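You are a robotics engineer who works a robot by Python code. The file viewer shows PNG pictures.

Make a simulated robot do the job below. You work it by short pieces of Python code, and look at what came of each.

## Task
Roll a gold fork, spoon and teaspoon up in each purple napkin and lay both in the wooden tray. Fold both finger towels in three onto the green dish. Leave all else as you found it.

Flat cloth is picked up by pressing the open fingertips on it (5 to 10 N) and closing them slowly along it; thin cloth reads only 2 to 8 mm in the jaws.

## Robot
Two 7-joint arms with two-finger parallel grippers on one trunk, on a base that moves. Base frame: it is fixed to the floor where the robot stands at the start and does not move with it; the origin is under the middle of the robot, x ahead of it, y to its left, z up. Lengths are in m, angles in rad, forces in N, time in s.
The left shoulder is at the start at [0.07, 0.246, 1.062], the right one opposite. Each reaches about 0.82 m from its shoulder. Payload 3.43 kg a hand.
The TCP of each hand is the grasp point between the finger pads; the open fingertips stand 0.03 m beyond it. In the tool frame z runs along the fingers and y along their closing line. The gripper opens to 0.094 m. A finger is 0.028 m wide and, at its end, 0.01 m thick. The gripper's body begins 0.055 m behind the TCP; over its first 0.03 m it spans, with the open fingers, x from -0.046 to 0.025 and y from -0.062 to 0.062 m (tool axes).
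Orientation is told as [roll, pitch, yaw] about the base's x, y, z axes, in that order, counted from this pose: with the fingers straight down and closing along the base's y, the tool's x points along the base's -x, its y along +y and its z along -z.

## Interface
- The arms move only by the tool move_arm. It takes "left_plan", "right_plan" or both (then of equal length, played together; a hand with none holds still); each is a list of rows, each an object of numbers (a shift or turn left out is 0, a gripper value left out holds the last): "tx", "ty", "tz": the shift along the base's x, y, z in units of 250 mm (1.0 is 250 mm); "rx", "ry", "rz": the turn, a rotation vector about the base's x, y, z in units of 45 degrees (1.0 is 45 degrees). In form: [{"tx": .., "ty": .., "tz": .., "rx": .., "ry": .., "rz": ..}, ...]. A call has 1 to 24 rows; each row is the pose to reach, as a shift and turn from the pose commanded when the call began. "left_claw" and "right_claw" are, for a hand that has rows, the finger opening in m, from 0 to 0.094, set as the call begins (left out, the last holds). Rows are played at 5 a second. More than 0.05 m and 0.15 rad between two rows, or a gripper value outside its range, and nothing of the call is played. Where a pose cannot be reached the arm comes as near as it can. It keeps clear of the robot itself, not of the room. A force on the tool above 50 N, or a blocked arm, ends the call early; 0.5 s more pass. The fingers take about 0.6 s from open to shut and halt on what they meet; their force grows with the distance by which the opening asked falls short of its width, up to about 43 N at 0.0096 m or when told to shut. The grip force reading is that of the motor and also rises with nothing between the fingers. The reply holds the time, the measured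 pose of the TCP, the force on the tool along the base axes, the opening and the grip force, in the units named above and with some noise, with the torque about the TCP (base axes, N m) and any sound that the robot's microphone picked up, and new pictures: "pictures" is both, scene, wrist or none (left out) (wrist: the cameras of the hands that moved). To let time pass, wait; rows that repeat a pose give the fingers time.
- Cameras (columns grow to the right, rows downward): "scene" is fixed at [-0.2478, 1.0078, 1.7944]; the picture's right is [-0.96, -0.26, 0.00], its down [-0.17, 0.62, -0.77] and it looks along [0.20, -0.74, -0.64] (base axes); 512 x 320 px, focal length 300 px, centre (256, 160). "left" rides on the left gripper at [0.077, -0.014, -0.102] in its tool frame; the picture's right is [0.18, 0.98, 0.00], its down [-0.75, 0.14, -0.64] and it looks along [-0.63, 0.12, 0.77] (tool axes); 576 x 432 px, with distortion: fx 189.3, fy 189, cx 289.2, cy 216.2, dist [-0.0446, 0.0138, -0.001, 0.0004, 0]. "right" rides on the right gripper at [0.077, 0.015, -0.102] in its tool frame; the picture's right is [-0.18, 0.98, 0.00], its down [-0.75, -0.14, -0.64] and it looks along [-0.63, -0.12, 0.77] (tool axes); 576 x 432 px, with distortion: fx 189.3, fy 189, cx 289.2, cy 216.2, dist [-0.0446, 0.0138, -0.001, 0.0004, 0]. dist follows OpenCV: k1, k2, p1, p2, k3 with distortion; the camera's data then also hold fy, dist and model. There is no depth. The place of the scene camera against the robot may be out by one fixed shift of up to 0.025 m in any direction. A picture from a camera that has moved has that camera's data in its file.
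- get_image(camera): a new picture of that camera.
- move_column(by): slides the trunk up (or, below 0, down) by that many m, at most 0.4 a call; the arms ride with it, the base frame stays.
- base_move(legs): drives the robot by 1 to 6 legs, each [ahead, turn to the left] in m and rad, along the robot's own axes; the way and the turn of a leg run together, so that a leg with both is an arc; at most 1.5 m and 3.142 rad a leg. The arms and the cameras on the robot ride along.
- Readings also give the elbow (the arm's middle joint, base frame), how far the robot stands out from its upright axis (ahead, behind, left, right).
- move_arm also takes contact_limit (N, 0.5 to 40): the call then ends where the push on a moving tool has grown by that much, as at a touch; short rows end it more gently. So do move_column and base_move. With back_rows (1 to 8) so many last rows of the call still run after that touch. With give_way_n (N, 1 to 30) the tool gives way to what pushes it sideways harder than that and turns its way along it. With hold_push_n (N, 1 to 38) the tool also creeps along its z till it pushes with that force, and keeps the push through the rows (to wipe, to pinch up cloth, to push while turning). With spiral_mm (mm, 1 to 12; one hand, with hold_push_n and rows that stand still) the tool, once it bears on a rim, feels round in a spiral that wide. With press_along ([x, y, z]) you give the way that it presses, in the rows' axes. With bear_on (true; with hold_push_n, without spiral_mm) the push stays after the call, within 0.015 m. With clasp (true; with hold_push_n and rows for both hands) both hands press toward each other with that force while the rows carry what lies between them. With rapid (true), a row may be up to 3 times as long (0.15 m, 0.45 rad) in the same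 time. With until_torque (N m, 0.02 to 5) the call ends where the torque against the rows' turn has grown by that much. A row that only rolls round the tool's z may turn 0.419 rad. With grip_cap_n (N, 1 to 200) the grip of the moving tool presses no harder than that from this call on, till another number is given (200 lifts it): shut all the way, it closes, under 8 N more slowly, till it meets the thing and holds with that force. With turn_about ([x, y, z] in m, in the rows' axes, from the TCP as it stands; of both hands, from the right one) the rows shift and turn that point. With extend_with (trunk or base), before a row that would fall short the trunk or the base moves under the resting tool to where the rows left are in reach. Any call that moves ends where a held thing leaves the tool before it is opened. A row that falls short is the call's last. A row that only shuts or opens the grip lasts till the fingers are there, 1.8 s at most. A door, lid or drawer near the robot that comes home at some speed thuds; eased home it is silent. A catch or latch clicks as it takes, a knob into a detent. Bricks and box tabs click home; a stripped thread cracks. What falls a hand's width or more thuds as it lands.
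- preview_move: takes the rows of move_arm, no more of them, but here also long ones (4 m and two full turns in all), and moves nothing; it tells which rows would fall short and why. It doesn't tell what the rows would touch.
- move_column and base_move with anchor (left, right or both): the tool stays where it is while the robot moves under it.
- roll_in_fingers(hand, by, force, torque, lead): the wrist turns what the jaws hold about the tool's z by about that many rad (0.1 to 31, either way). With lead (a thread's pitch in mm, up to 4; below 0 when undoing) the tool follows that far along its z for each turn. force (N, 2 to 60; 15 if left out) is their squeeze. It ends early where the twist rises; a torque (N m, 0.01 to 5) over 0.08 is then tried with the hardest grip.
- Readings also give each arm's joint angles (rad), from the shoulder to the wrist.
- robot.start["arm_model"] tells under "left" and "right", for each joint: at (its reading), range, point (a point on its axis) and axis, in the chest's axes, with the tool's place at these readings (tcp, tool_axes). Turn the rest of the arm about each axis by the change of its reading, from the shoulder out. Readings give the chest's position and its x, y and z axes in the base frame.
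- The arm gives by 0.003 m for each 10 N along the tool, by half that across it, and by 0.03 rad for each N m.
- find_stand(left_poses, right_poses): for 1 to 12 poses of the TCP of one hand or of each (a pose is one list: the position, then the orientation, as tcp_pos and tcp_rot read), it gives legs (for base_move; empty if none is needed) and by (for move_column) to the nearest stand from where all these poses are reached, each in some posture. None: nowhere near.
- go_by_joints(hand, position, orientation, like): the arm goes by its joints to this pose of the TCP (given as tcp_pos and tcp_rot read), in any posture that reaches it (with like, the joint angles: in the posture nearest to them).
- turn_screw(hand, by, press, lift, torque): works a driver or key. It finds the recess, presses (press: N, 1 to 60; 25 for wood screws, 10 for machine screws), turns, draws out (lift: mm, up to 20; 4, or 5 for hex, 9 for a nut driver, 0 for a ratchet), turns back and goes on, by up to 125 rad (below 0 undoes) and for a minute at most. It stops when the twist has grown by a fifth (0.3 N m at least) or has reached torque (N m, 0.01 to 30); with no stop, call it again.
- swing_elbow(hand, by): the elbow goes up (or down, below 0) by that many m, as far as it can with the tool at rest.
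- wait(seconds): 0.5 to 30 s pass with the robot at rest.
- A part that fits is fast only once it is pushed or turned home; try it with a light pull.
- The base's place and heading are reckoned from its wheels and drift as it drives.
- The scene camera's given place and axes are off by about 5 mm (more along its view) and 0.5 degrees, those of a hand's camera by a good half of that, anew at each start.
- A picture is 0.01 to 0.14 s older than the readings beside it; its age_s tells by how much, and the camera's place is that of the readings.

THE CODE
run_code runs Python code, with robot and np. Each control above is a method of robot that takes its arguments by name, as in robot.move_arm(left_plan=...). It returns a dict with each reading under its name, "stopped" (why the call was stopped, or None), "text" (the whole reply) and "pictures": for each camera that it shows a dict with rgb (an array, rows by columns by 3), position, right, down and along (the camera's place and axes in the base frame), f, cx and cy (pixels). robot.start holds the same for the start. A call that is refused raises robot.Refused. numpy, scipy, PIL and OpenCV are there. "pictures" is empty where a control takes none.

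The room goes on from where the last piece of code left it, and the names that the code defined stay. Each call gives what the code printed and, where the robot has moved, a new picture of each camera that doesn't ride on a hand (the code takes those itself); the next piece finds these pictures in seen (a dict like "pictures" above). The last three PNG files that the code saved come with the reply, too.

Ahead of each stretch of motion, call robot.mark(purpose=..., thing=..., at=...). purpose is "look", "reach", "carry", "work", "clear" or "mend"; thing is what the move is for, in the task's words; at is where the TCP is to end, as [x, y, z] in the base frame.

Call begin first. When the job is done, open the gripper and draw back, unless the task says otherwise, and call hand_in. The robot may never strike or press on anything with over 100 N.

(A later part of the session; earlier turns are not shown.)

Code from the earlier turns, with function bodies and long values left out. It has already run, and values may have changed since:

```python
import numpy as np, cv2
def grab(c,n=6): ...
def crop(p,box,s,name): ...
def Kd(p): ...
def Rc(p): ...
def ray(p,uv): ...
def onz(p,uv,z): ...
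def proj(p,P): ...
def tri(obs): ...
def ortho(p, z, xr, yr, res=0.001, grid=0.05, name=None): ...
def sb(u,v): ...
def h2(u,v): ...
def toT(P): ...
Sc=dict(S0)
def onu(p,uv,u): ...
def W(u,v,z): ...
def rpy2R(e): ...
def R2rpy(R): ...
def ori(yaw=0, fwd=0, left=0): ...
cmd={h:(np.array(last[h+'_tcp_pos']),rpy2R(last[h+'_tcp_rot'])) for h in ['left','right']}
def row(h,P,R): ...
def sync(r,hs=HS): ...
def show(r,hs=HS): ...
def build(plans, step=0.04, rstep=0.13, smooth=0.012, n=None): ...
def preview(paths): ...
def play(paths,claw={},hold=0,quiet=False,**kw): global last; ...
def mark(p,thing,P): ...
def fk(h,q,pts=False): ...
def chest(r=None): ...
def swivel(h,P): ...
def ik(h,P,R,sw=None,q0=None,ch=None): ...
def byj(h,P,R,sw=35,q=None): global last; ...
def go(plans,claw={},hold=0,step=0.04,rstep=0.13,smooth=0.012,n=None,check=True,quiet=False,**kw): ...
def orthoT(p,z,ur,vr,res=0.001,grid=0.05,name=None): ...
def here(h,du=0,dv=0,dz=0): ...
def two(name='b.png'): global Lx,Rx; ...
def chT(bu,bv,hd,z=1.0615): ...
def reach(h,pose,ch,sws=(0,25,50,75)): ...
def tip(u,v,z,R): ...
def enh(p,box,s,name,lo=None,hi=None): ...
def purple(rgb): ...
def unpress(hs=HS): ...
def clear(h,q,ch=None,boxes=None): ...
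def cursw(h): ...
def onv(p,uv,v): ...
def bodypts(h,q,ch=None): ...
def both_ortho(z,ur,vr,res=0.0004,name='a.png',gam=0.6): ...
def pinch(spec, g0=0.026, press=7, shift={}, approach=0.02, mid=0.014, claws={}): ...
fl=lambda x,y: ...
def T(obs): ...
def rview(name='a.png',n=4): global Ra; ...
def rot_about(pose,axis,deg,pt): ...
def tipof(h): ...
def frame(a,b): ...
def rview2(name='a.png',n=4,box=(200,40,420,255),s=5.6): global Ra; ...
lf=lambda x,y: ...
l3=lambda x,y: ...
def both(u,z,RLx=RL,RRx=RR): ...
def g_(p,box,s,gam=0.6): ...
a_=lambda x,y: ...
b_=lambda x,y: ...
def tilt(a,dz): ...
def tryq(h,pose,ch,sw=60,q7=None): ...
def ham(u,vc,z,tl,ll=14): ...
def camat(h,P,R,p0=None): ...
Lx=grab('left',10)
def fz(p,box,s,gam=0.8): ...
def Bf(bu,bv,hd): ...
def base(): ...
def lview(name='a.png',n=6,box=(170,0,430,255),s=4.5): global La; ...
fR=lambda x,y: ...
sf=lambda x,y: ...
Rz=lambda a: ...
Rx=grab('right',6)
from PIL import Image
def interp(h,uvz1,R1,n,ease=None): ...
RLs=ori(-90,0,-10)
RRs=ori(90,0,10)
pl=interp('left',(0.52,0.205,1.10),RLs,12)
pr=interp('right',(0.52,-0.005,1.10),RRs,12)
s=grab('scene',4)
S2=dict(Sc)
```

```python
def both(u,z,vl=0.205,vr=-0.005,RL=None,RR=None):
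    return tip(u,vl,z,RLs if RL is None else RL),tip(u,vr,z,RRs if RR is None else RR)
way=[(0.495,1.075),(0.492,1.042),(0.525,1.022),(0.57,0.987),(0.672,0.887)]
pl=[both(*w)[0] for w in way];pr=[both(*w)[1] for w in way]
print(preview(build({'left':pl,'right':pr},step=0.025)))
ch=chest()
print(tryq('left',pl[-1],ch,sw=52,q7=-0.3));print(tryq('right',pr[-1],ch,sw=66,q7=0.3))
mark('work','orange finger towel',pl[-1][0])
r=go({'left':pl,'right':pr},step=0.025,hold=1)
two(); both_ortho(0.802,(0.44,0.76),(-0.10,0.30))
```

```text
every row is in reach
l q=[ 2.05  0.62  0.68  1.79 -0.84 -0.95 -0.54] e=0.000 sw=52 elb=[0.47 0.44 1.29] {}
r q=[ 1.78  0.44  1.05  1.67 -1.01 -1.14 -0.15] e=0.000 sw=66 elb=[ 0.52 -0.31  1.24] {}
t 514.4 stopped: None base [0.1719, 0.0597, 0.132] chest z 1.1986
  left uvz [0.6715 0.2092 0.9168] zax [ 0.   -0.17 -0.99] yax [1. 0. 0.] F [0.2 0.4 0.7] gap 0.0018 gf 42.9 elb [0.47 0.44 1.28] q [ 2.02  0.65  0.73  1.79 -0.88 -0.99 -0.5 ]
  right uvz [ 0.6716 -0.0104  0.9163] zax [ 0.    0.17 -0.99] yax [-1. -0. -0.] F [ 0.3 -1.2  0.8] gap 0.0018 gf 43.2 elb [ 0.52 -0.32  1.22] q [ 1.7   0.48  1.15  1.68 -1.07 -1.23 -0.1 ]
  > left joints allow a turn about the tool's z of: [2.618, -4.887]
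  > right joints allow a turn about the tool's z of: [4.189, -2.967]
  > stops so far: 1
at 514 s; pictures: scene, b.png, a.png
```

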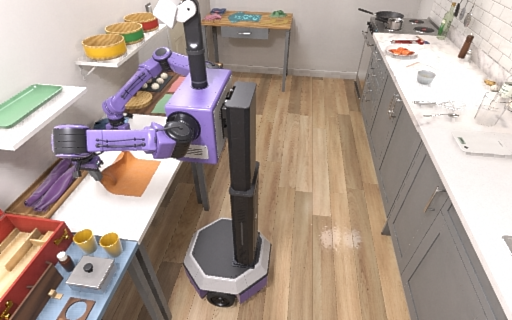

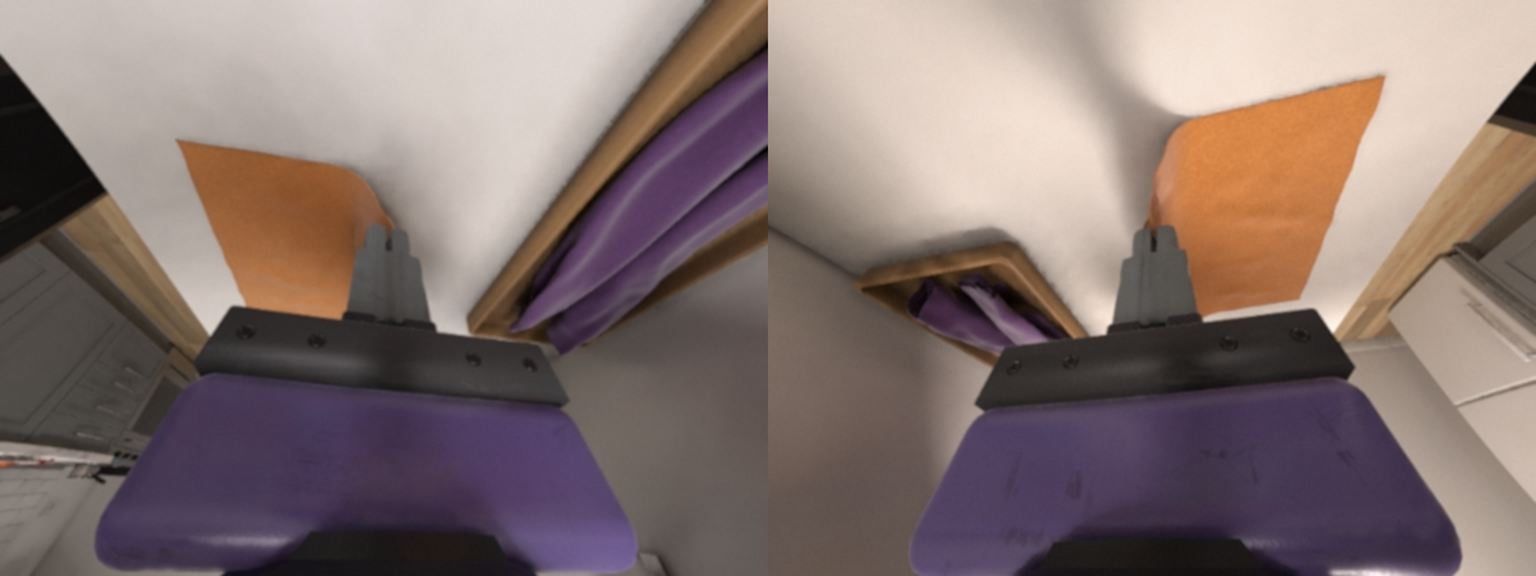

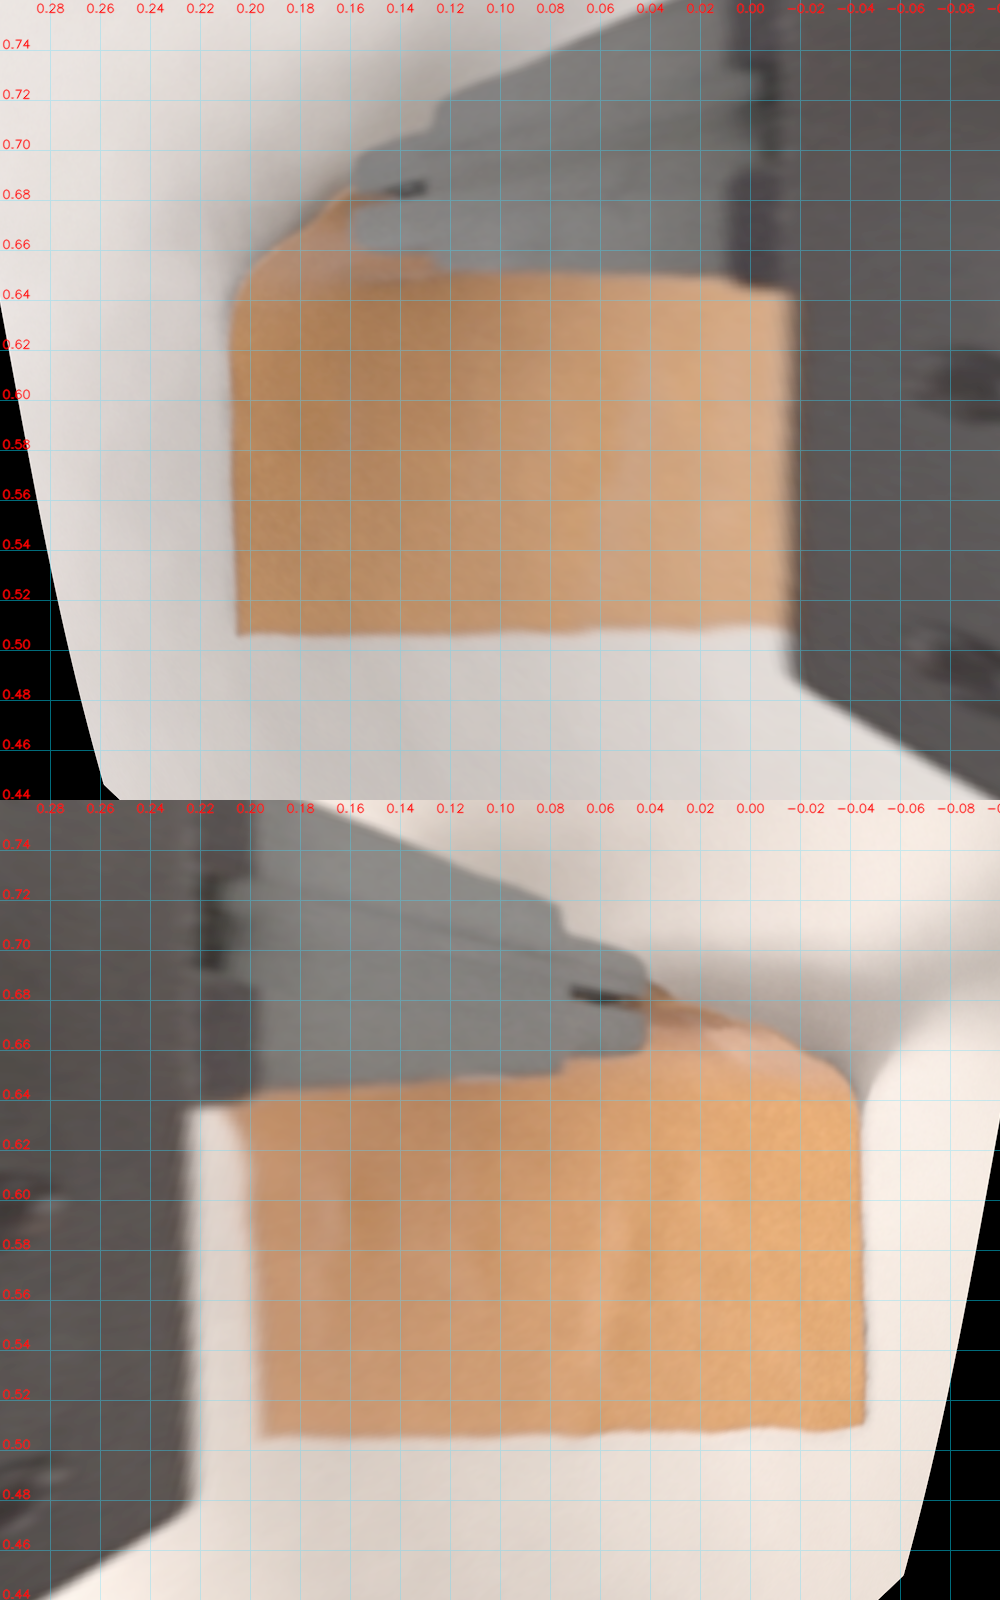

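```python
def pair(u,z,vl,vr,fwd=0,side=0):
    return tip(u,vl,z,ori(-90,fwd,-side)),tip(u,vr,z,ori(90,fwd,side))
way=[pair(0.676,0.870,0.199,-0.022,5,7),pair(0.655,0.855,0.197,-0.027,12,4),pair(0.628,0.835,0.197,-0.028,20,0),pair(0.611,0.814,0.197,-0.028,25,0)]
pl=[w[0] for w in way];pr=[w[1] for w in way]
print(tryq('left',pl[-1],ch,sw=52,q7=-0.3));print(tryq('right',pr[-1],ch,sw=66,q7=0.3))
mark('work','orange finger towel',pl[-1][0])
r=go({'left':pl,'right':pr},step=0.018,rstep=0.1,smooth=0.006,hold=1)
two(); both_ortho(0.804,(0.44,0.76),(-0.10,0.30))
```

```text
l q=[ 1.92  0.55  0.58  2.2  -2.15 -0.99  0.7 ] e=0.000 sw=52 elb=[0.49 0.42 1.26] {}
r q=[ 1.69  0.39  0.88  2.06 -1.94 -1.27  0.76] e=0.000 sw=66 elb=[ 0.53 -0.3   1.21] {}
t 516.4 stopped: None base [0.1719, 0.0597, 0.132] chest z 1.1989
  left uvz [0.5982 0.1964 0.8412] zax [ 0.42  0.   -0.91] yax [ 0.91 -0.    0.42] F [-0.1  0.2 -0.3] gap 0.0018 gf 43.3 elb [0.5  0.4  1.28] q [ 1.97  0.47  0.52  2.19 -2.17 -0.93  0.77]
  right uvz [ 0.5981 -0.0284  0.8411] zax [ 0.42  0.   -0.91] yax [-0.91 -0.   -0.42] F [ 0.6 -0.6  0.2] gap 0.0018 gf 43.8 elb [ 0.53 -0.3   1.21] q [ 1.68  0.4   0.88  2.06 -1.95 -1.26  0.76]
  > left joints allow a turn about the tool's z of: [2.618, -2.618]
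  > right joints allow a turn about the tool's z of: [2.443, -4.189]
  > stops so far: 1
at 517 s; pictures: scene, b.png, a.png
```

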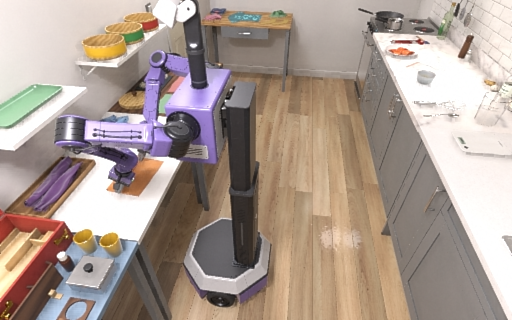

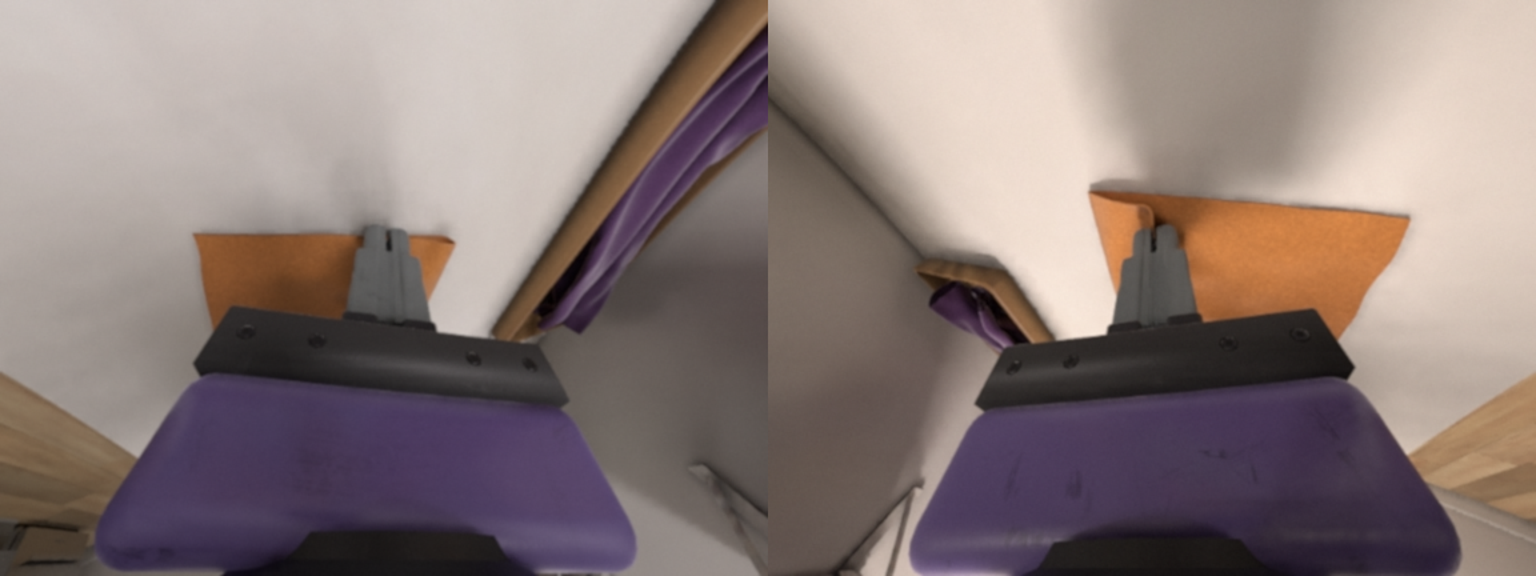

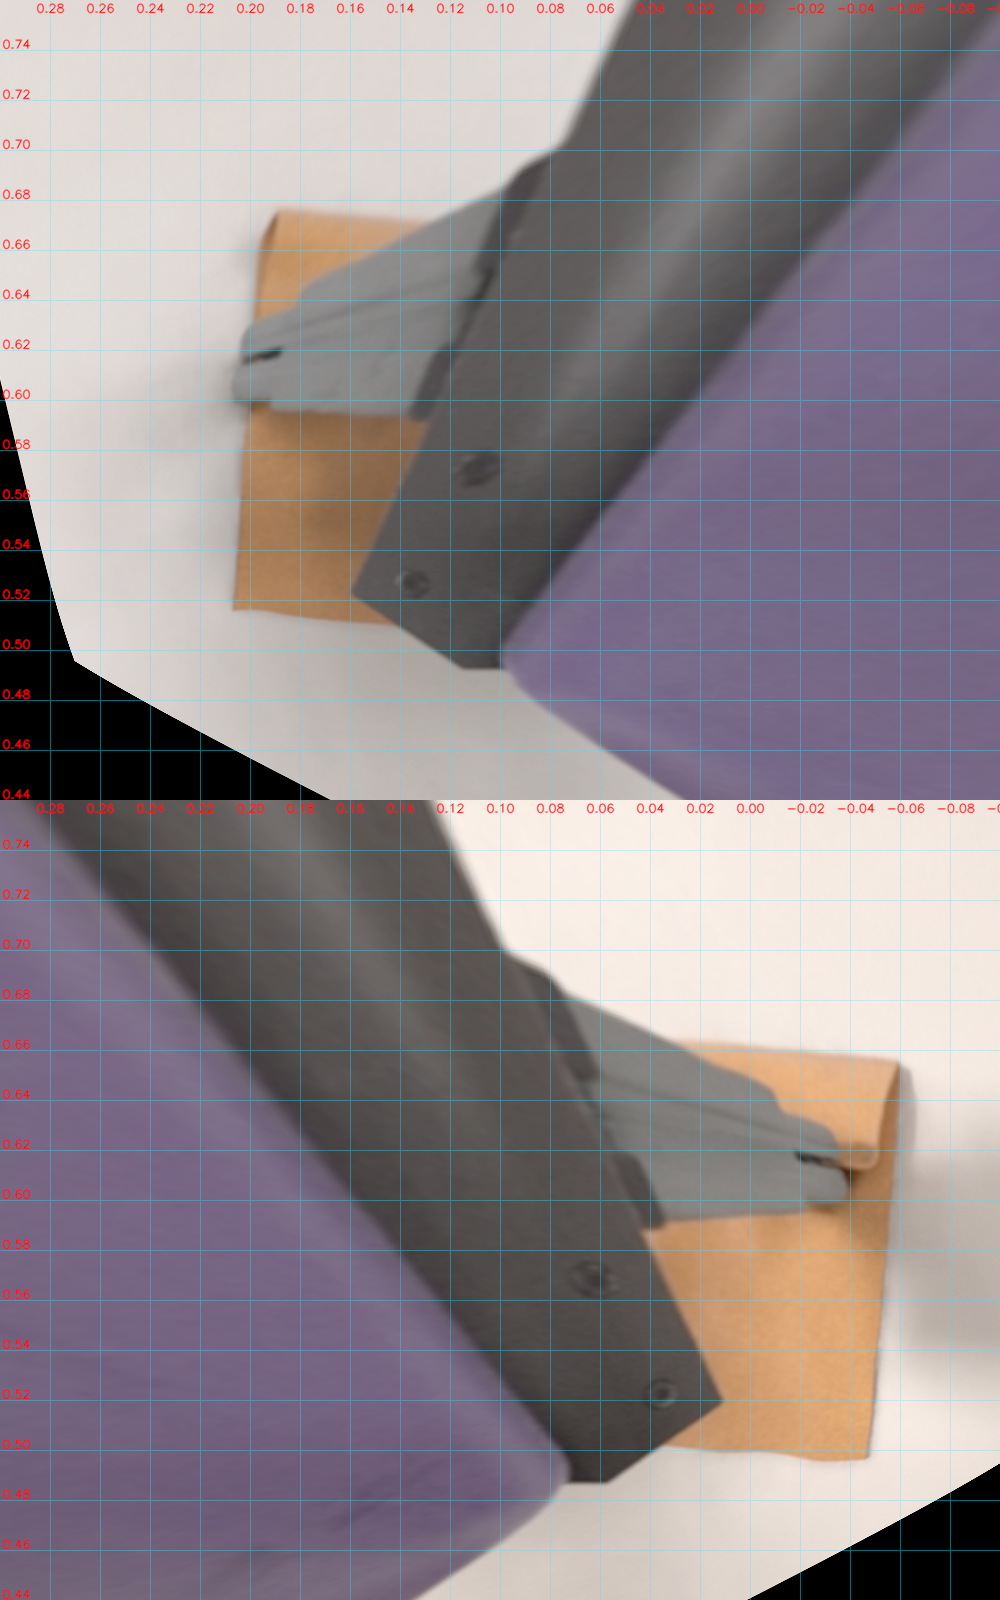

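```python
Image.fromarray(np.hstack([g_(Lx,(250,140,360,240),7,0.8),g_(Rx,(225,120,335,220),7,0.8)])).save('a.png')
```

```text
at 517 s; pictures: a.png
```

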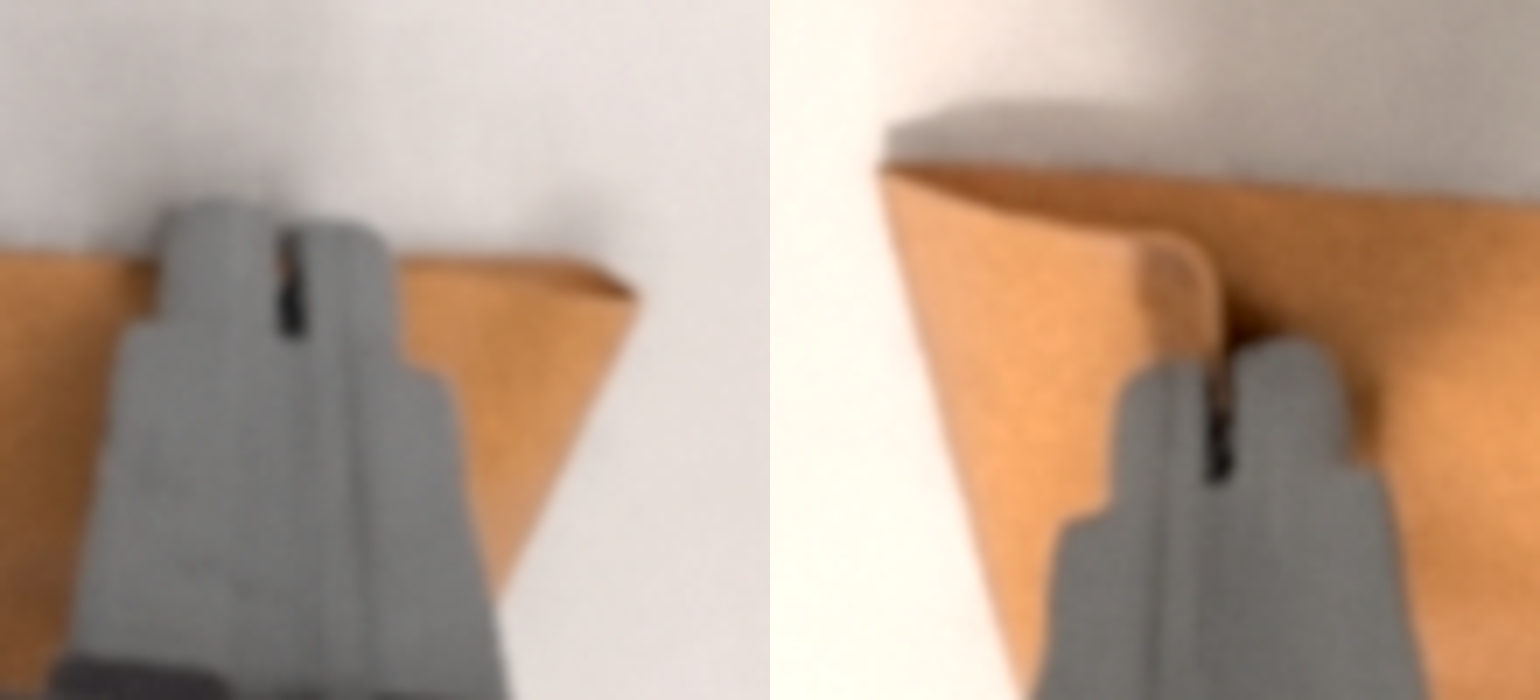

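```python
RLn=ori(-94.5,0,0);RRn=ori(85.5,0,0)
mark('clear','orange finger towel',tip(0.5266,0.188,0.84,RLn)[0])
r=play({'left':[cmd['left']],'right':[cmd['right']]},claw={'left':0.028,'right':0.028},hold=1,quiet=True)
pl=[tip(0.585,0.196,0.812,ori(-91,15,0)),tip(0.562,0.193,0.814,ori(-92,8,0)),tip(0.54,0.19,0.835,ori(-94,2,0)),tip(0.5266,0.188,0.84,RLn)]
pr=[tip(0.580,-0.029,0.812,ori(89,15,0)),tip(0.550,-0.030,0.814,ori(88,8,0)),tip(0.525,-0.030,0.835,ori(86,2,0)),tip(0.5094,-0.030,0.84,RRn)]
r=go({'left':pl,'right':pr},step=0.018,rstep=0.1,smooth=0.005,hold=1)
two(); both_ortho(0.803,(0.44,0.76),(-0.10,0.30))
```

```text
t 519.3 stopped: None base [0.1719, 0.0597, 0.132] chest z 1.1967
  left uvz [0.5267 0.1873 0.8701] zax [-0.  0. -1.] yax [ 1.   -0.08 -0.  ] F [-0.4  0.7 -0.1] gap 0.0276 gf 0.1 elb [0.48 0.39 1.33] q [ 2.17  0.42  0.51  2.25 -1.35 -0.75  0.04]
  right uvz [ 0.5093 -0.0308  0.8698] zax [-0.  0. -1.] yax [-1.    0.08  0.  ] F [ 0.9 -1.2  0.6] gap 0.028 gf 0.0 elb [ 0.52 -0.32  1.23] q [ 1.77  0.47  0.95  2.18 -1.39 -1.22  0.56]
  > left joints allow a turn about the tool's z of: [3.142, -4.538]
  > right joints allow a turn about the tool's z of: [2.443, -3.491]
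  > stops so far: 1
at 519 s; pictures: scene, b.png, a.png
```

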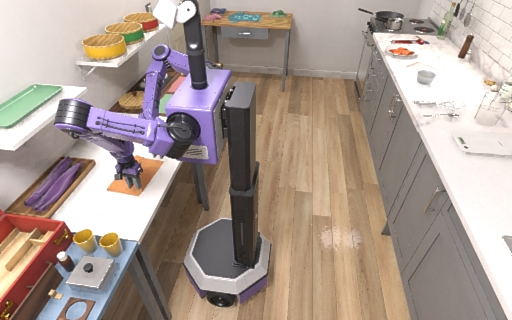

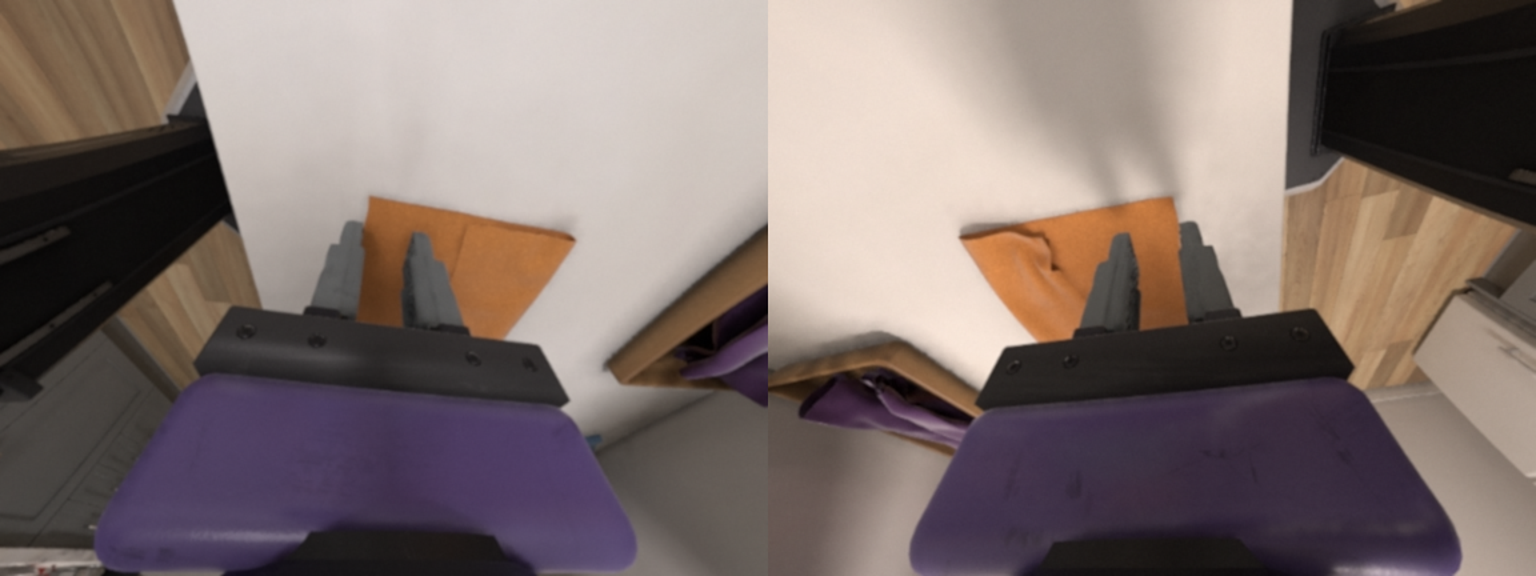

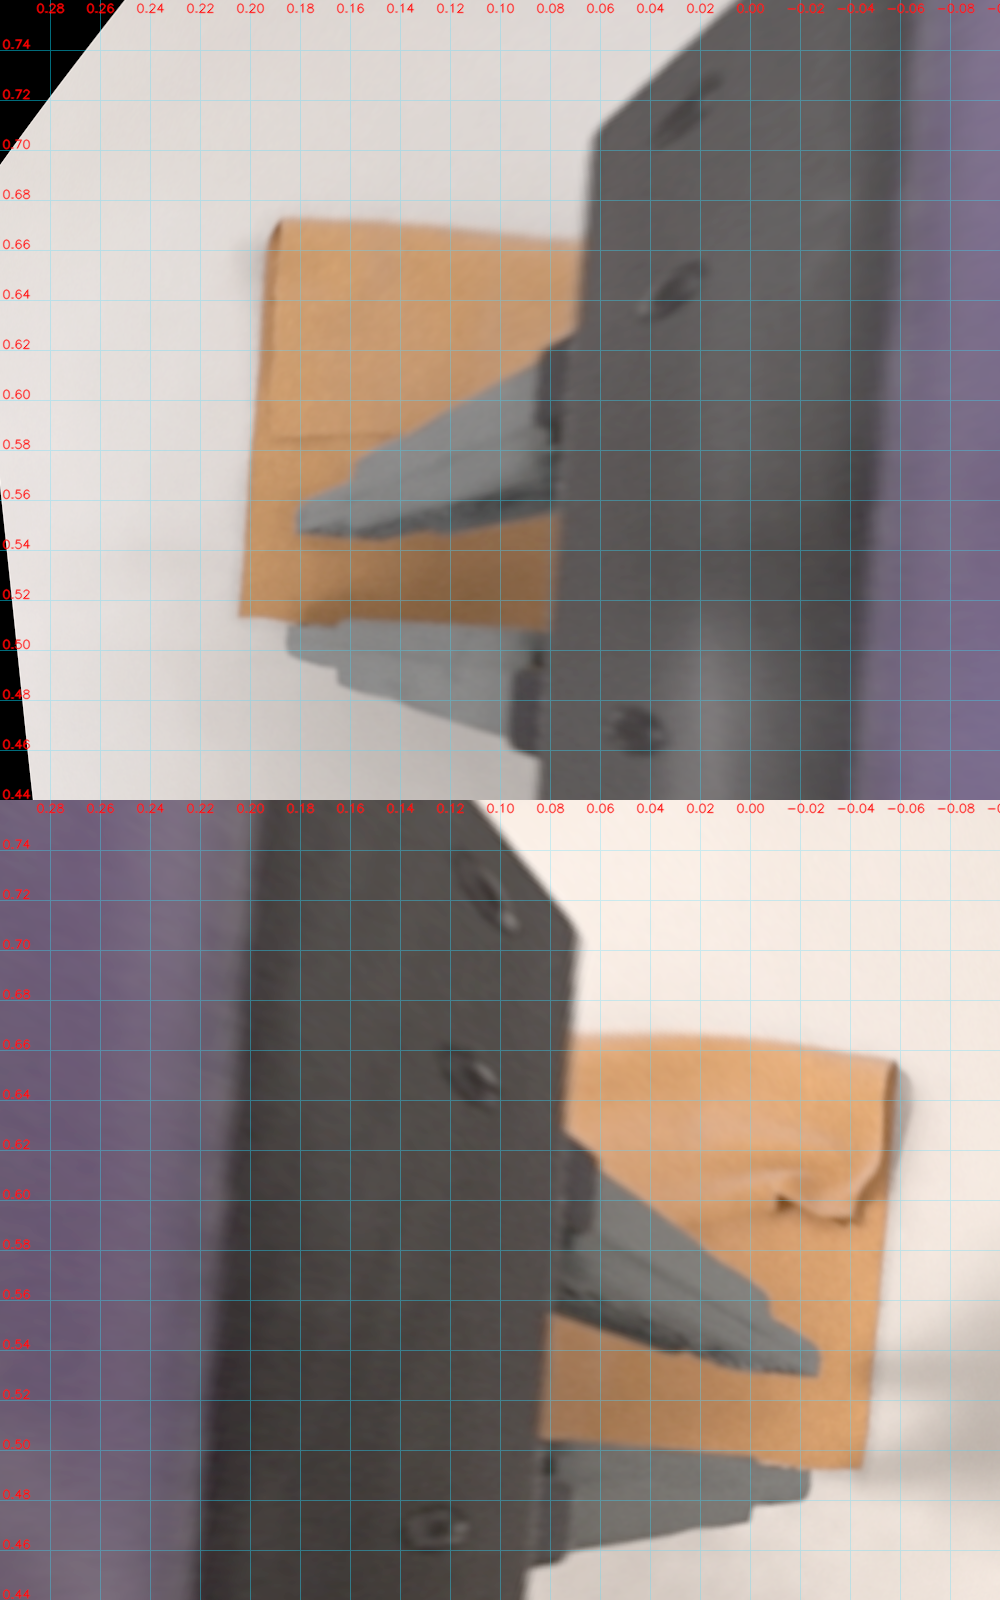

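```python
Rx=grab('right',12)
Image.fromarray(g_(Rx,(135,140,275,260),9,0.9)).save('a.png')
S2=dict(Sc);S2['rgb']=grab('scene',8)['rgb'];crop(S2,(100,145,170,200),14,'s.png')
```

```text
at 519 s; pictures: a.png, s.png
```

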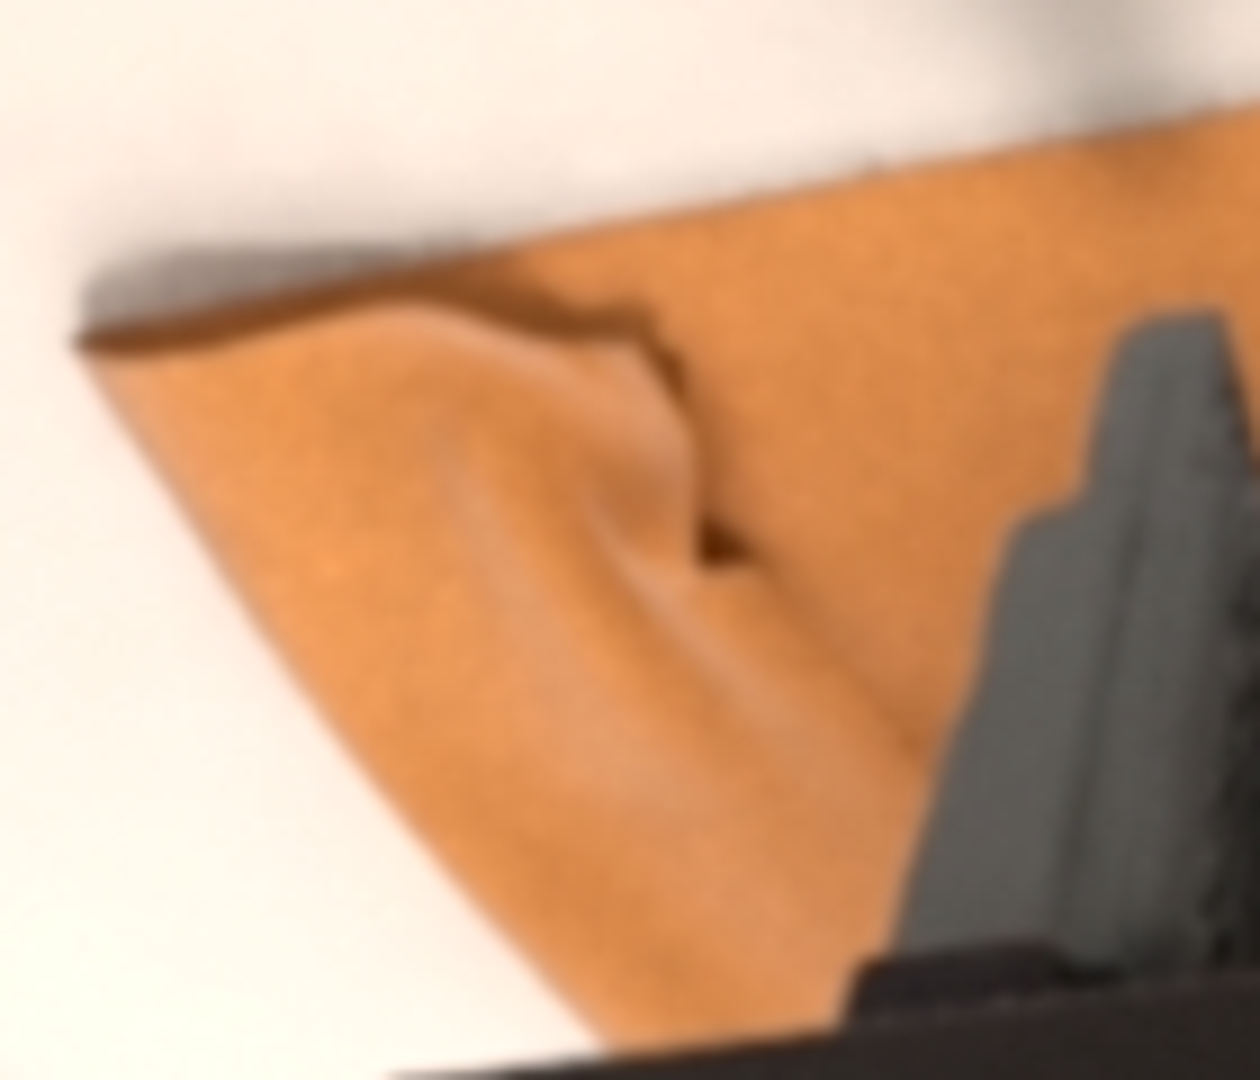

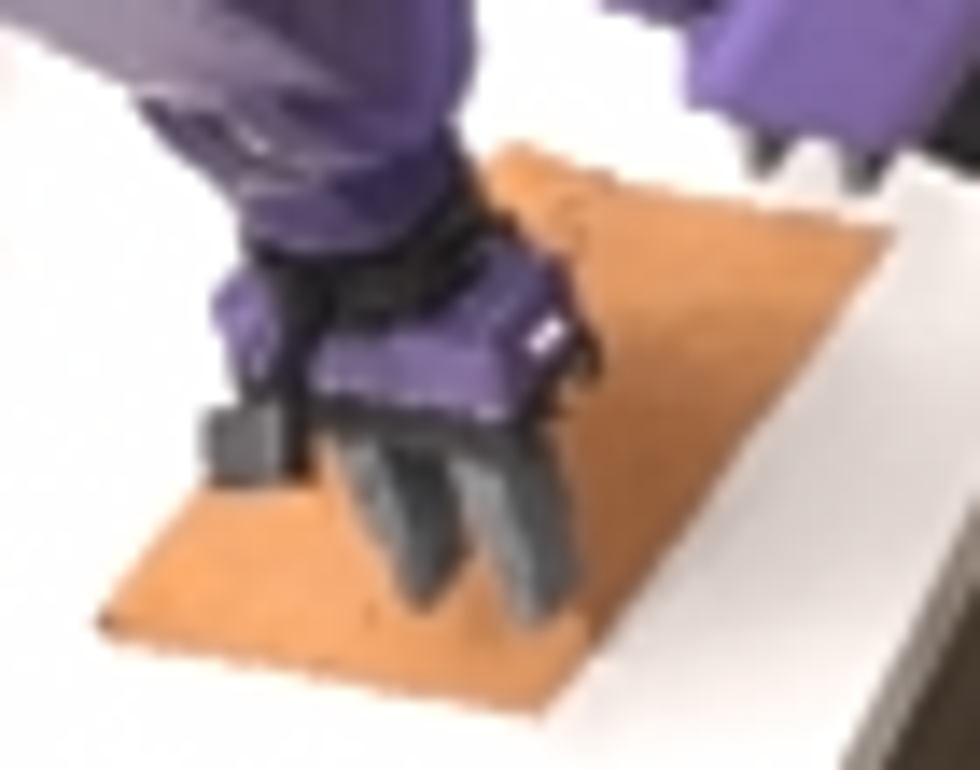

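```python
mark('reach','orange finger towel',tip(0.5225,0.1855,0.8028,RLn)[0])
r=pinch({'left':(0.5225,0.1855,RLn),'right':(0.505,-0.0285,RRn)},g0=0.028,approach=0.008)
two(); both_ortho(0.803,(0.44,0.76),(-0.10,0.30))
```

```text
t 527.1 stopped: None base [0.1719, 0.0597, 0.132] chest z 1.1985
  left uvz [0.5226 0.1844 0.8312] zax [ 0.  0. -1.] yax [ 1.   -0.08  0.  ] F [0.1 0.8 6.2] gap 0.0024 gf 42.9 elb [0.5  0.37 1.3 ] q [ 2.04  0.35  0.49  2.18 -1.5  -0.69  0.16]
  right uvz [ 0.5044 -0.0289  0.8323] zax [-0. -0. -1.] yax [-1.    0.08 -0.  ] F [ 0.5 -1.8  4.6] gap 0.0063 gf 8.3 elb [ 0.53 -0.31  1.21] q [ 1.67  0.42  0.92  2.12 -1.51 -1.18  0.58]
  > left joints allow a turn about the tool's z of: [3.142, -5.061]
  > right joints allow a turn about the tool's z of: [2.443, -3.491]
  > stops so far: 1
at 527 s; pictures: scene, b.png, a.png
```

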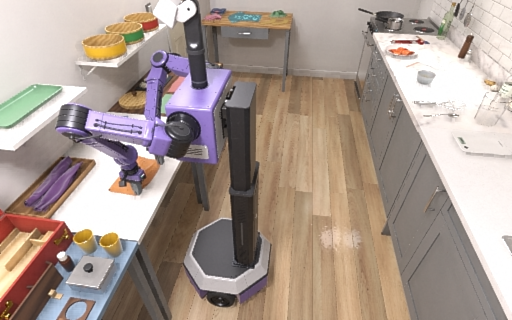

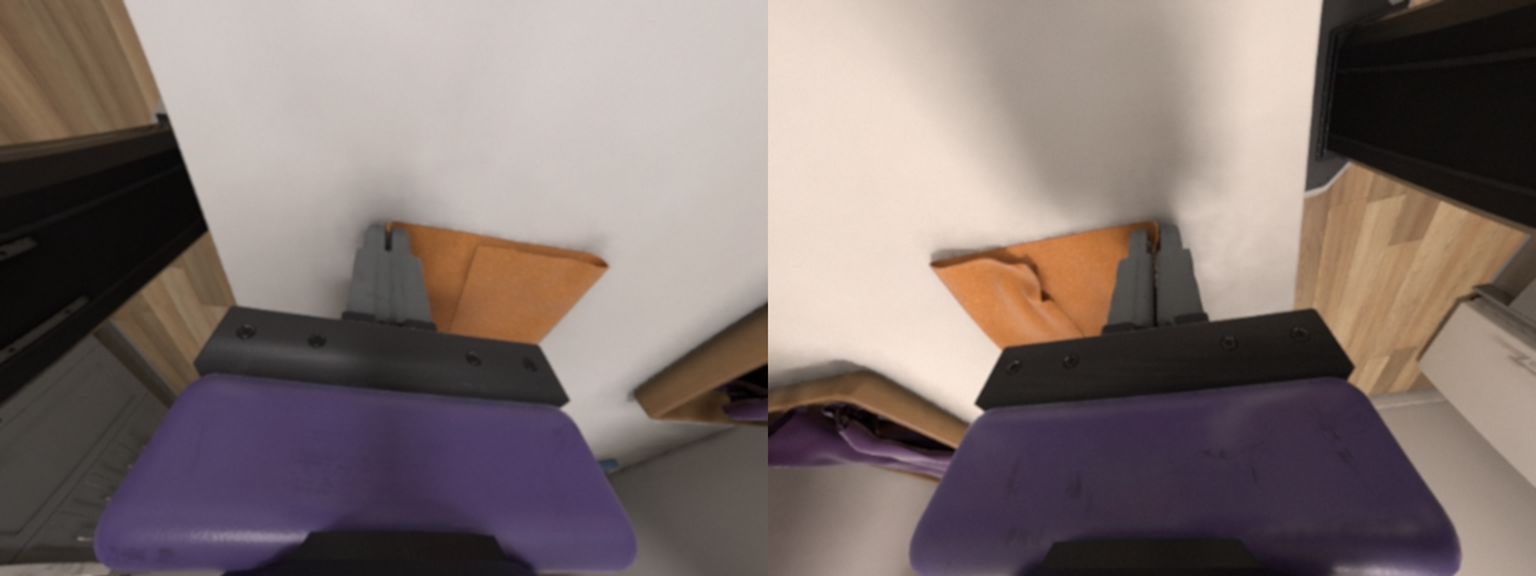

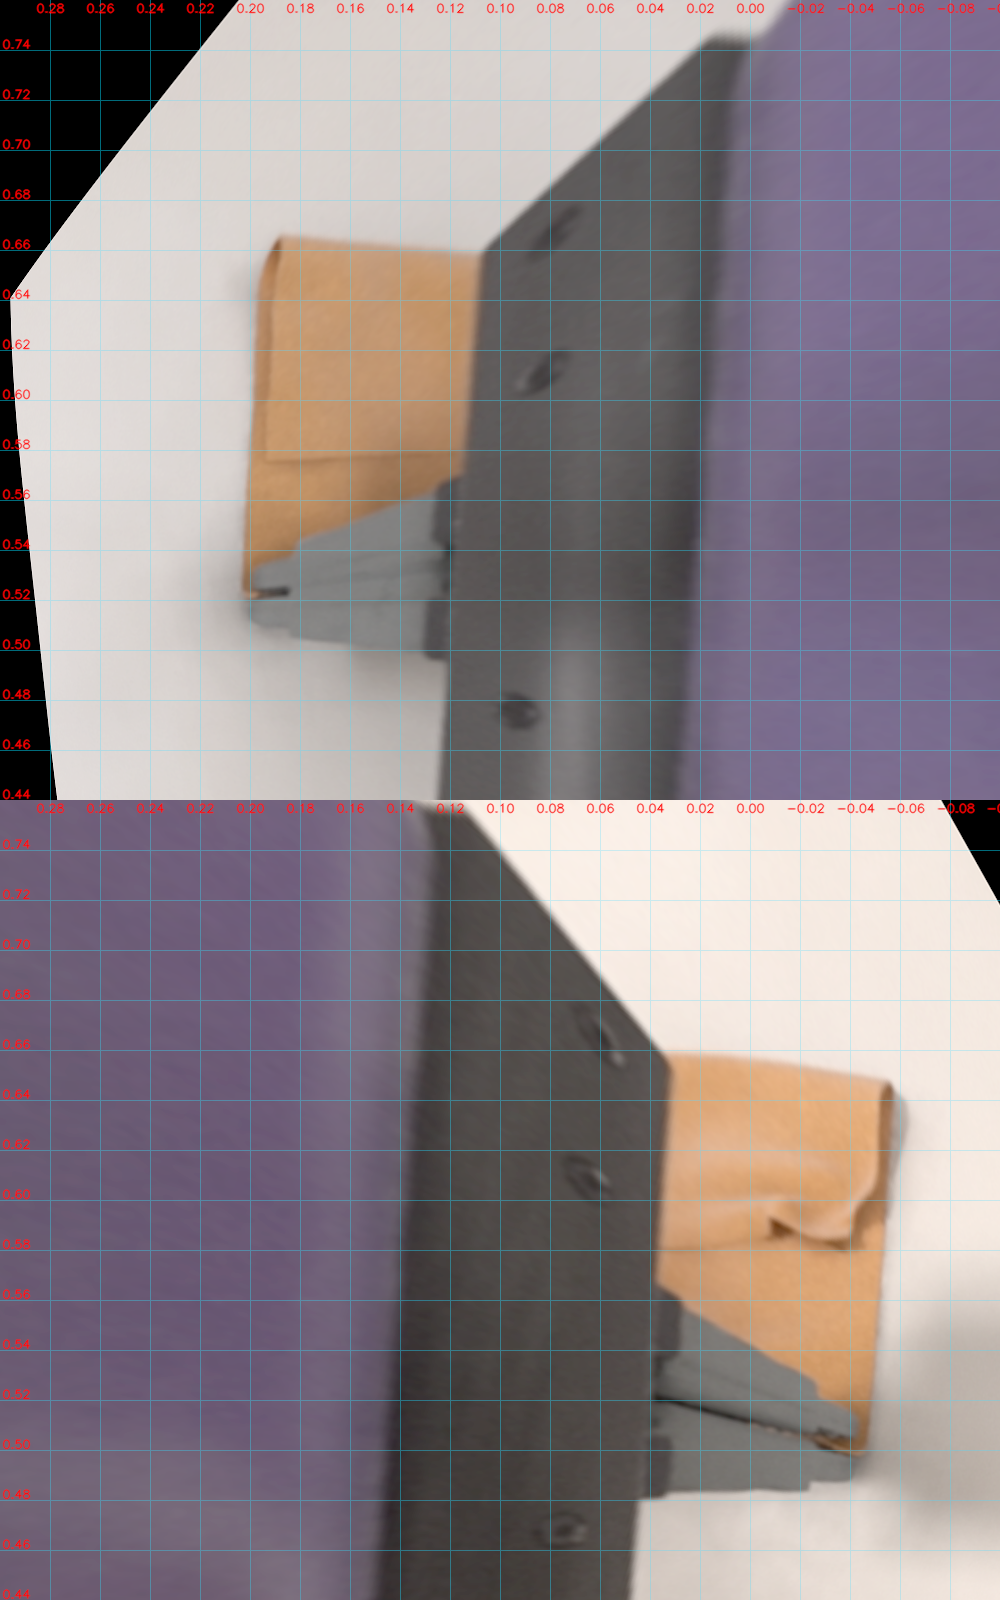

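```python
mark('work','orange finger towel',tip(0.641,0.175,0.817,RLn)[0])
r=play({'right':[cmd['right']]},claw={'right':0.0},hold=1,grip_cap_n=200)
def foldpath(u0,v0,yaw,ang,prof):
    n=np.array([np.cos(np.radians(ang)),np.sin(np.radians(ang))])
    return [tip(u0+d*n[0],v0+d*n[1],z,Rz(ang)@ori(yaw,f,0)) for d,z,f in prof]
prof=[(0.008,0.825,0),(0.03,0.848,-5),(0.06,0.855,-12),(0.09,0.843,-20),(0.108,0.828,-24),(0.119,0.817,-25)]
pl=foldpath(0.5226,0.185,-90,-4.5,prof);pr=foldpath(0.5044,-0.029,90,-4.5,prof)
print(tryq('left',pl[-1],ch,sw=52,q7=-0.3));print(tryq('right',pr[-1],ch,sw=66,q7=0.3))
if r['right_opening']<0.004 if 'right_opening' in r else True:
    print([k for k in r if k.startswith('right')])
    r=go({'left':pl,'right':pr},step=0.018,rstep=0.1,smooth=0.005,hold=1)
two(); both_ortho(0.805,(0.44,0.76),(-0.10,0.30))
```

```text
t 527.6 stopped: None base [0.1719, 0.0597, 0.132] chest z 1.1985
  right uvz [ 0.5044 -0.029   0.8321] zax [-0. -0. -1.] yax [-1.    0.08 -0.  ] F [ 0.6 -2.   6.4] gap 0.0063 gf 8.9 elb [ 0.53 -0.31  1.21] q [ 1.67  0.42  0.92  2.12 -1.51 -1.18  0.58]
  > right joints allow a turn about the tool's z of: [2.443, -3.491]
  > stops so far: 1
l q=[ 1.69  0.3   0.81  1.3  -0.46 -1.5  -0.54] e=0.000 sw=52 elb=[0.53 0.35 1.21] {}
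r q=[ 1.56  0.32  1.03  1.34 -0.6  -1.53 -0.2 ] e=0.000 sw=66 elb=[ 0.53 -0.28  1.18] {}
['right_tcp_pos', 'right_tcp_rot', 'right_contact_force', 'right_mean force', 'right_wrist_torque', 'right_finger_gap', 'right_gripper_force', 'right_joint angles', 'right_elbow', "right joints allow a turn about the tool's z of"]
t 530.3 stopped: None base [0.1719, 0.0597, 0.132] chest z 1.1966
  left uvz [0.6525 0.1753 0.8456] zax [-0.42  0.03 -0.91] yax [ 0.91 -0.07 -0.42] F [-0.3  1.1  1. ] gap 0.0024 gf 43.1 elb [0.53 0.34 1.22] q [ 1.74  0.27  0.73  1.32 -0.41 -1.44 -0.59]
  right uvz [ 0.6356 -0.0395  0.8443] zax [-0.42  0.03 -0.91] yax [-0.91  0.07  0.42] F [ 0.6 -0.6  1.7] gap 0.0018 gf 43.0 elb [ 0.53 -0.28  1.17] q [ 1.53  0.34  1.1   1.35 -0.64 -1.57 -0.17]
  > left joints allow a turn about the tool's z of: [3.316, -4.189]
  > right joints allow a turn about the tool's z of: [4.014, -3.491]
  > stops so far: 1
at 530 s; pictures: scene, b.png, a.png
```

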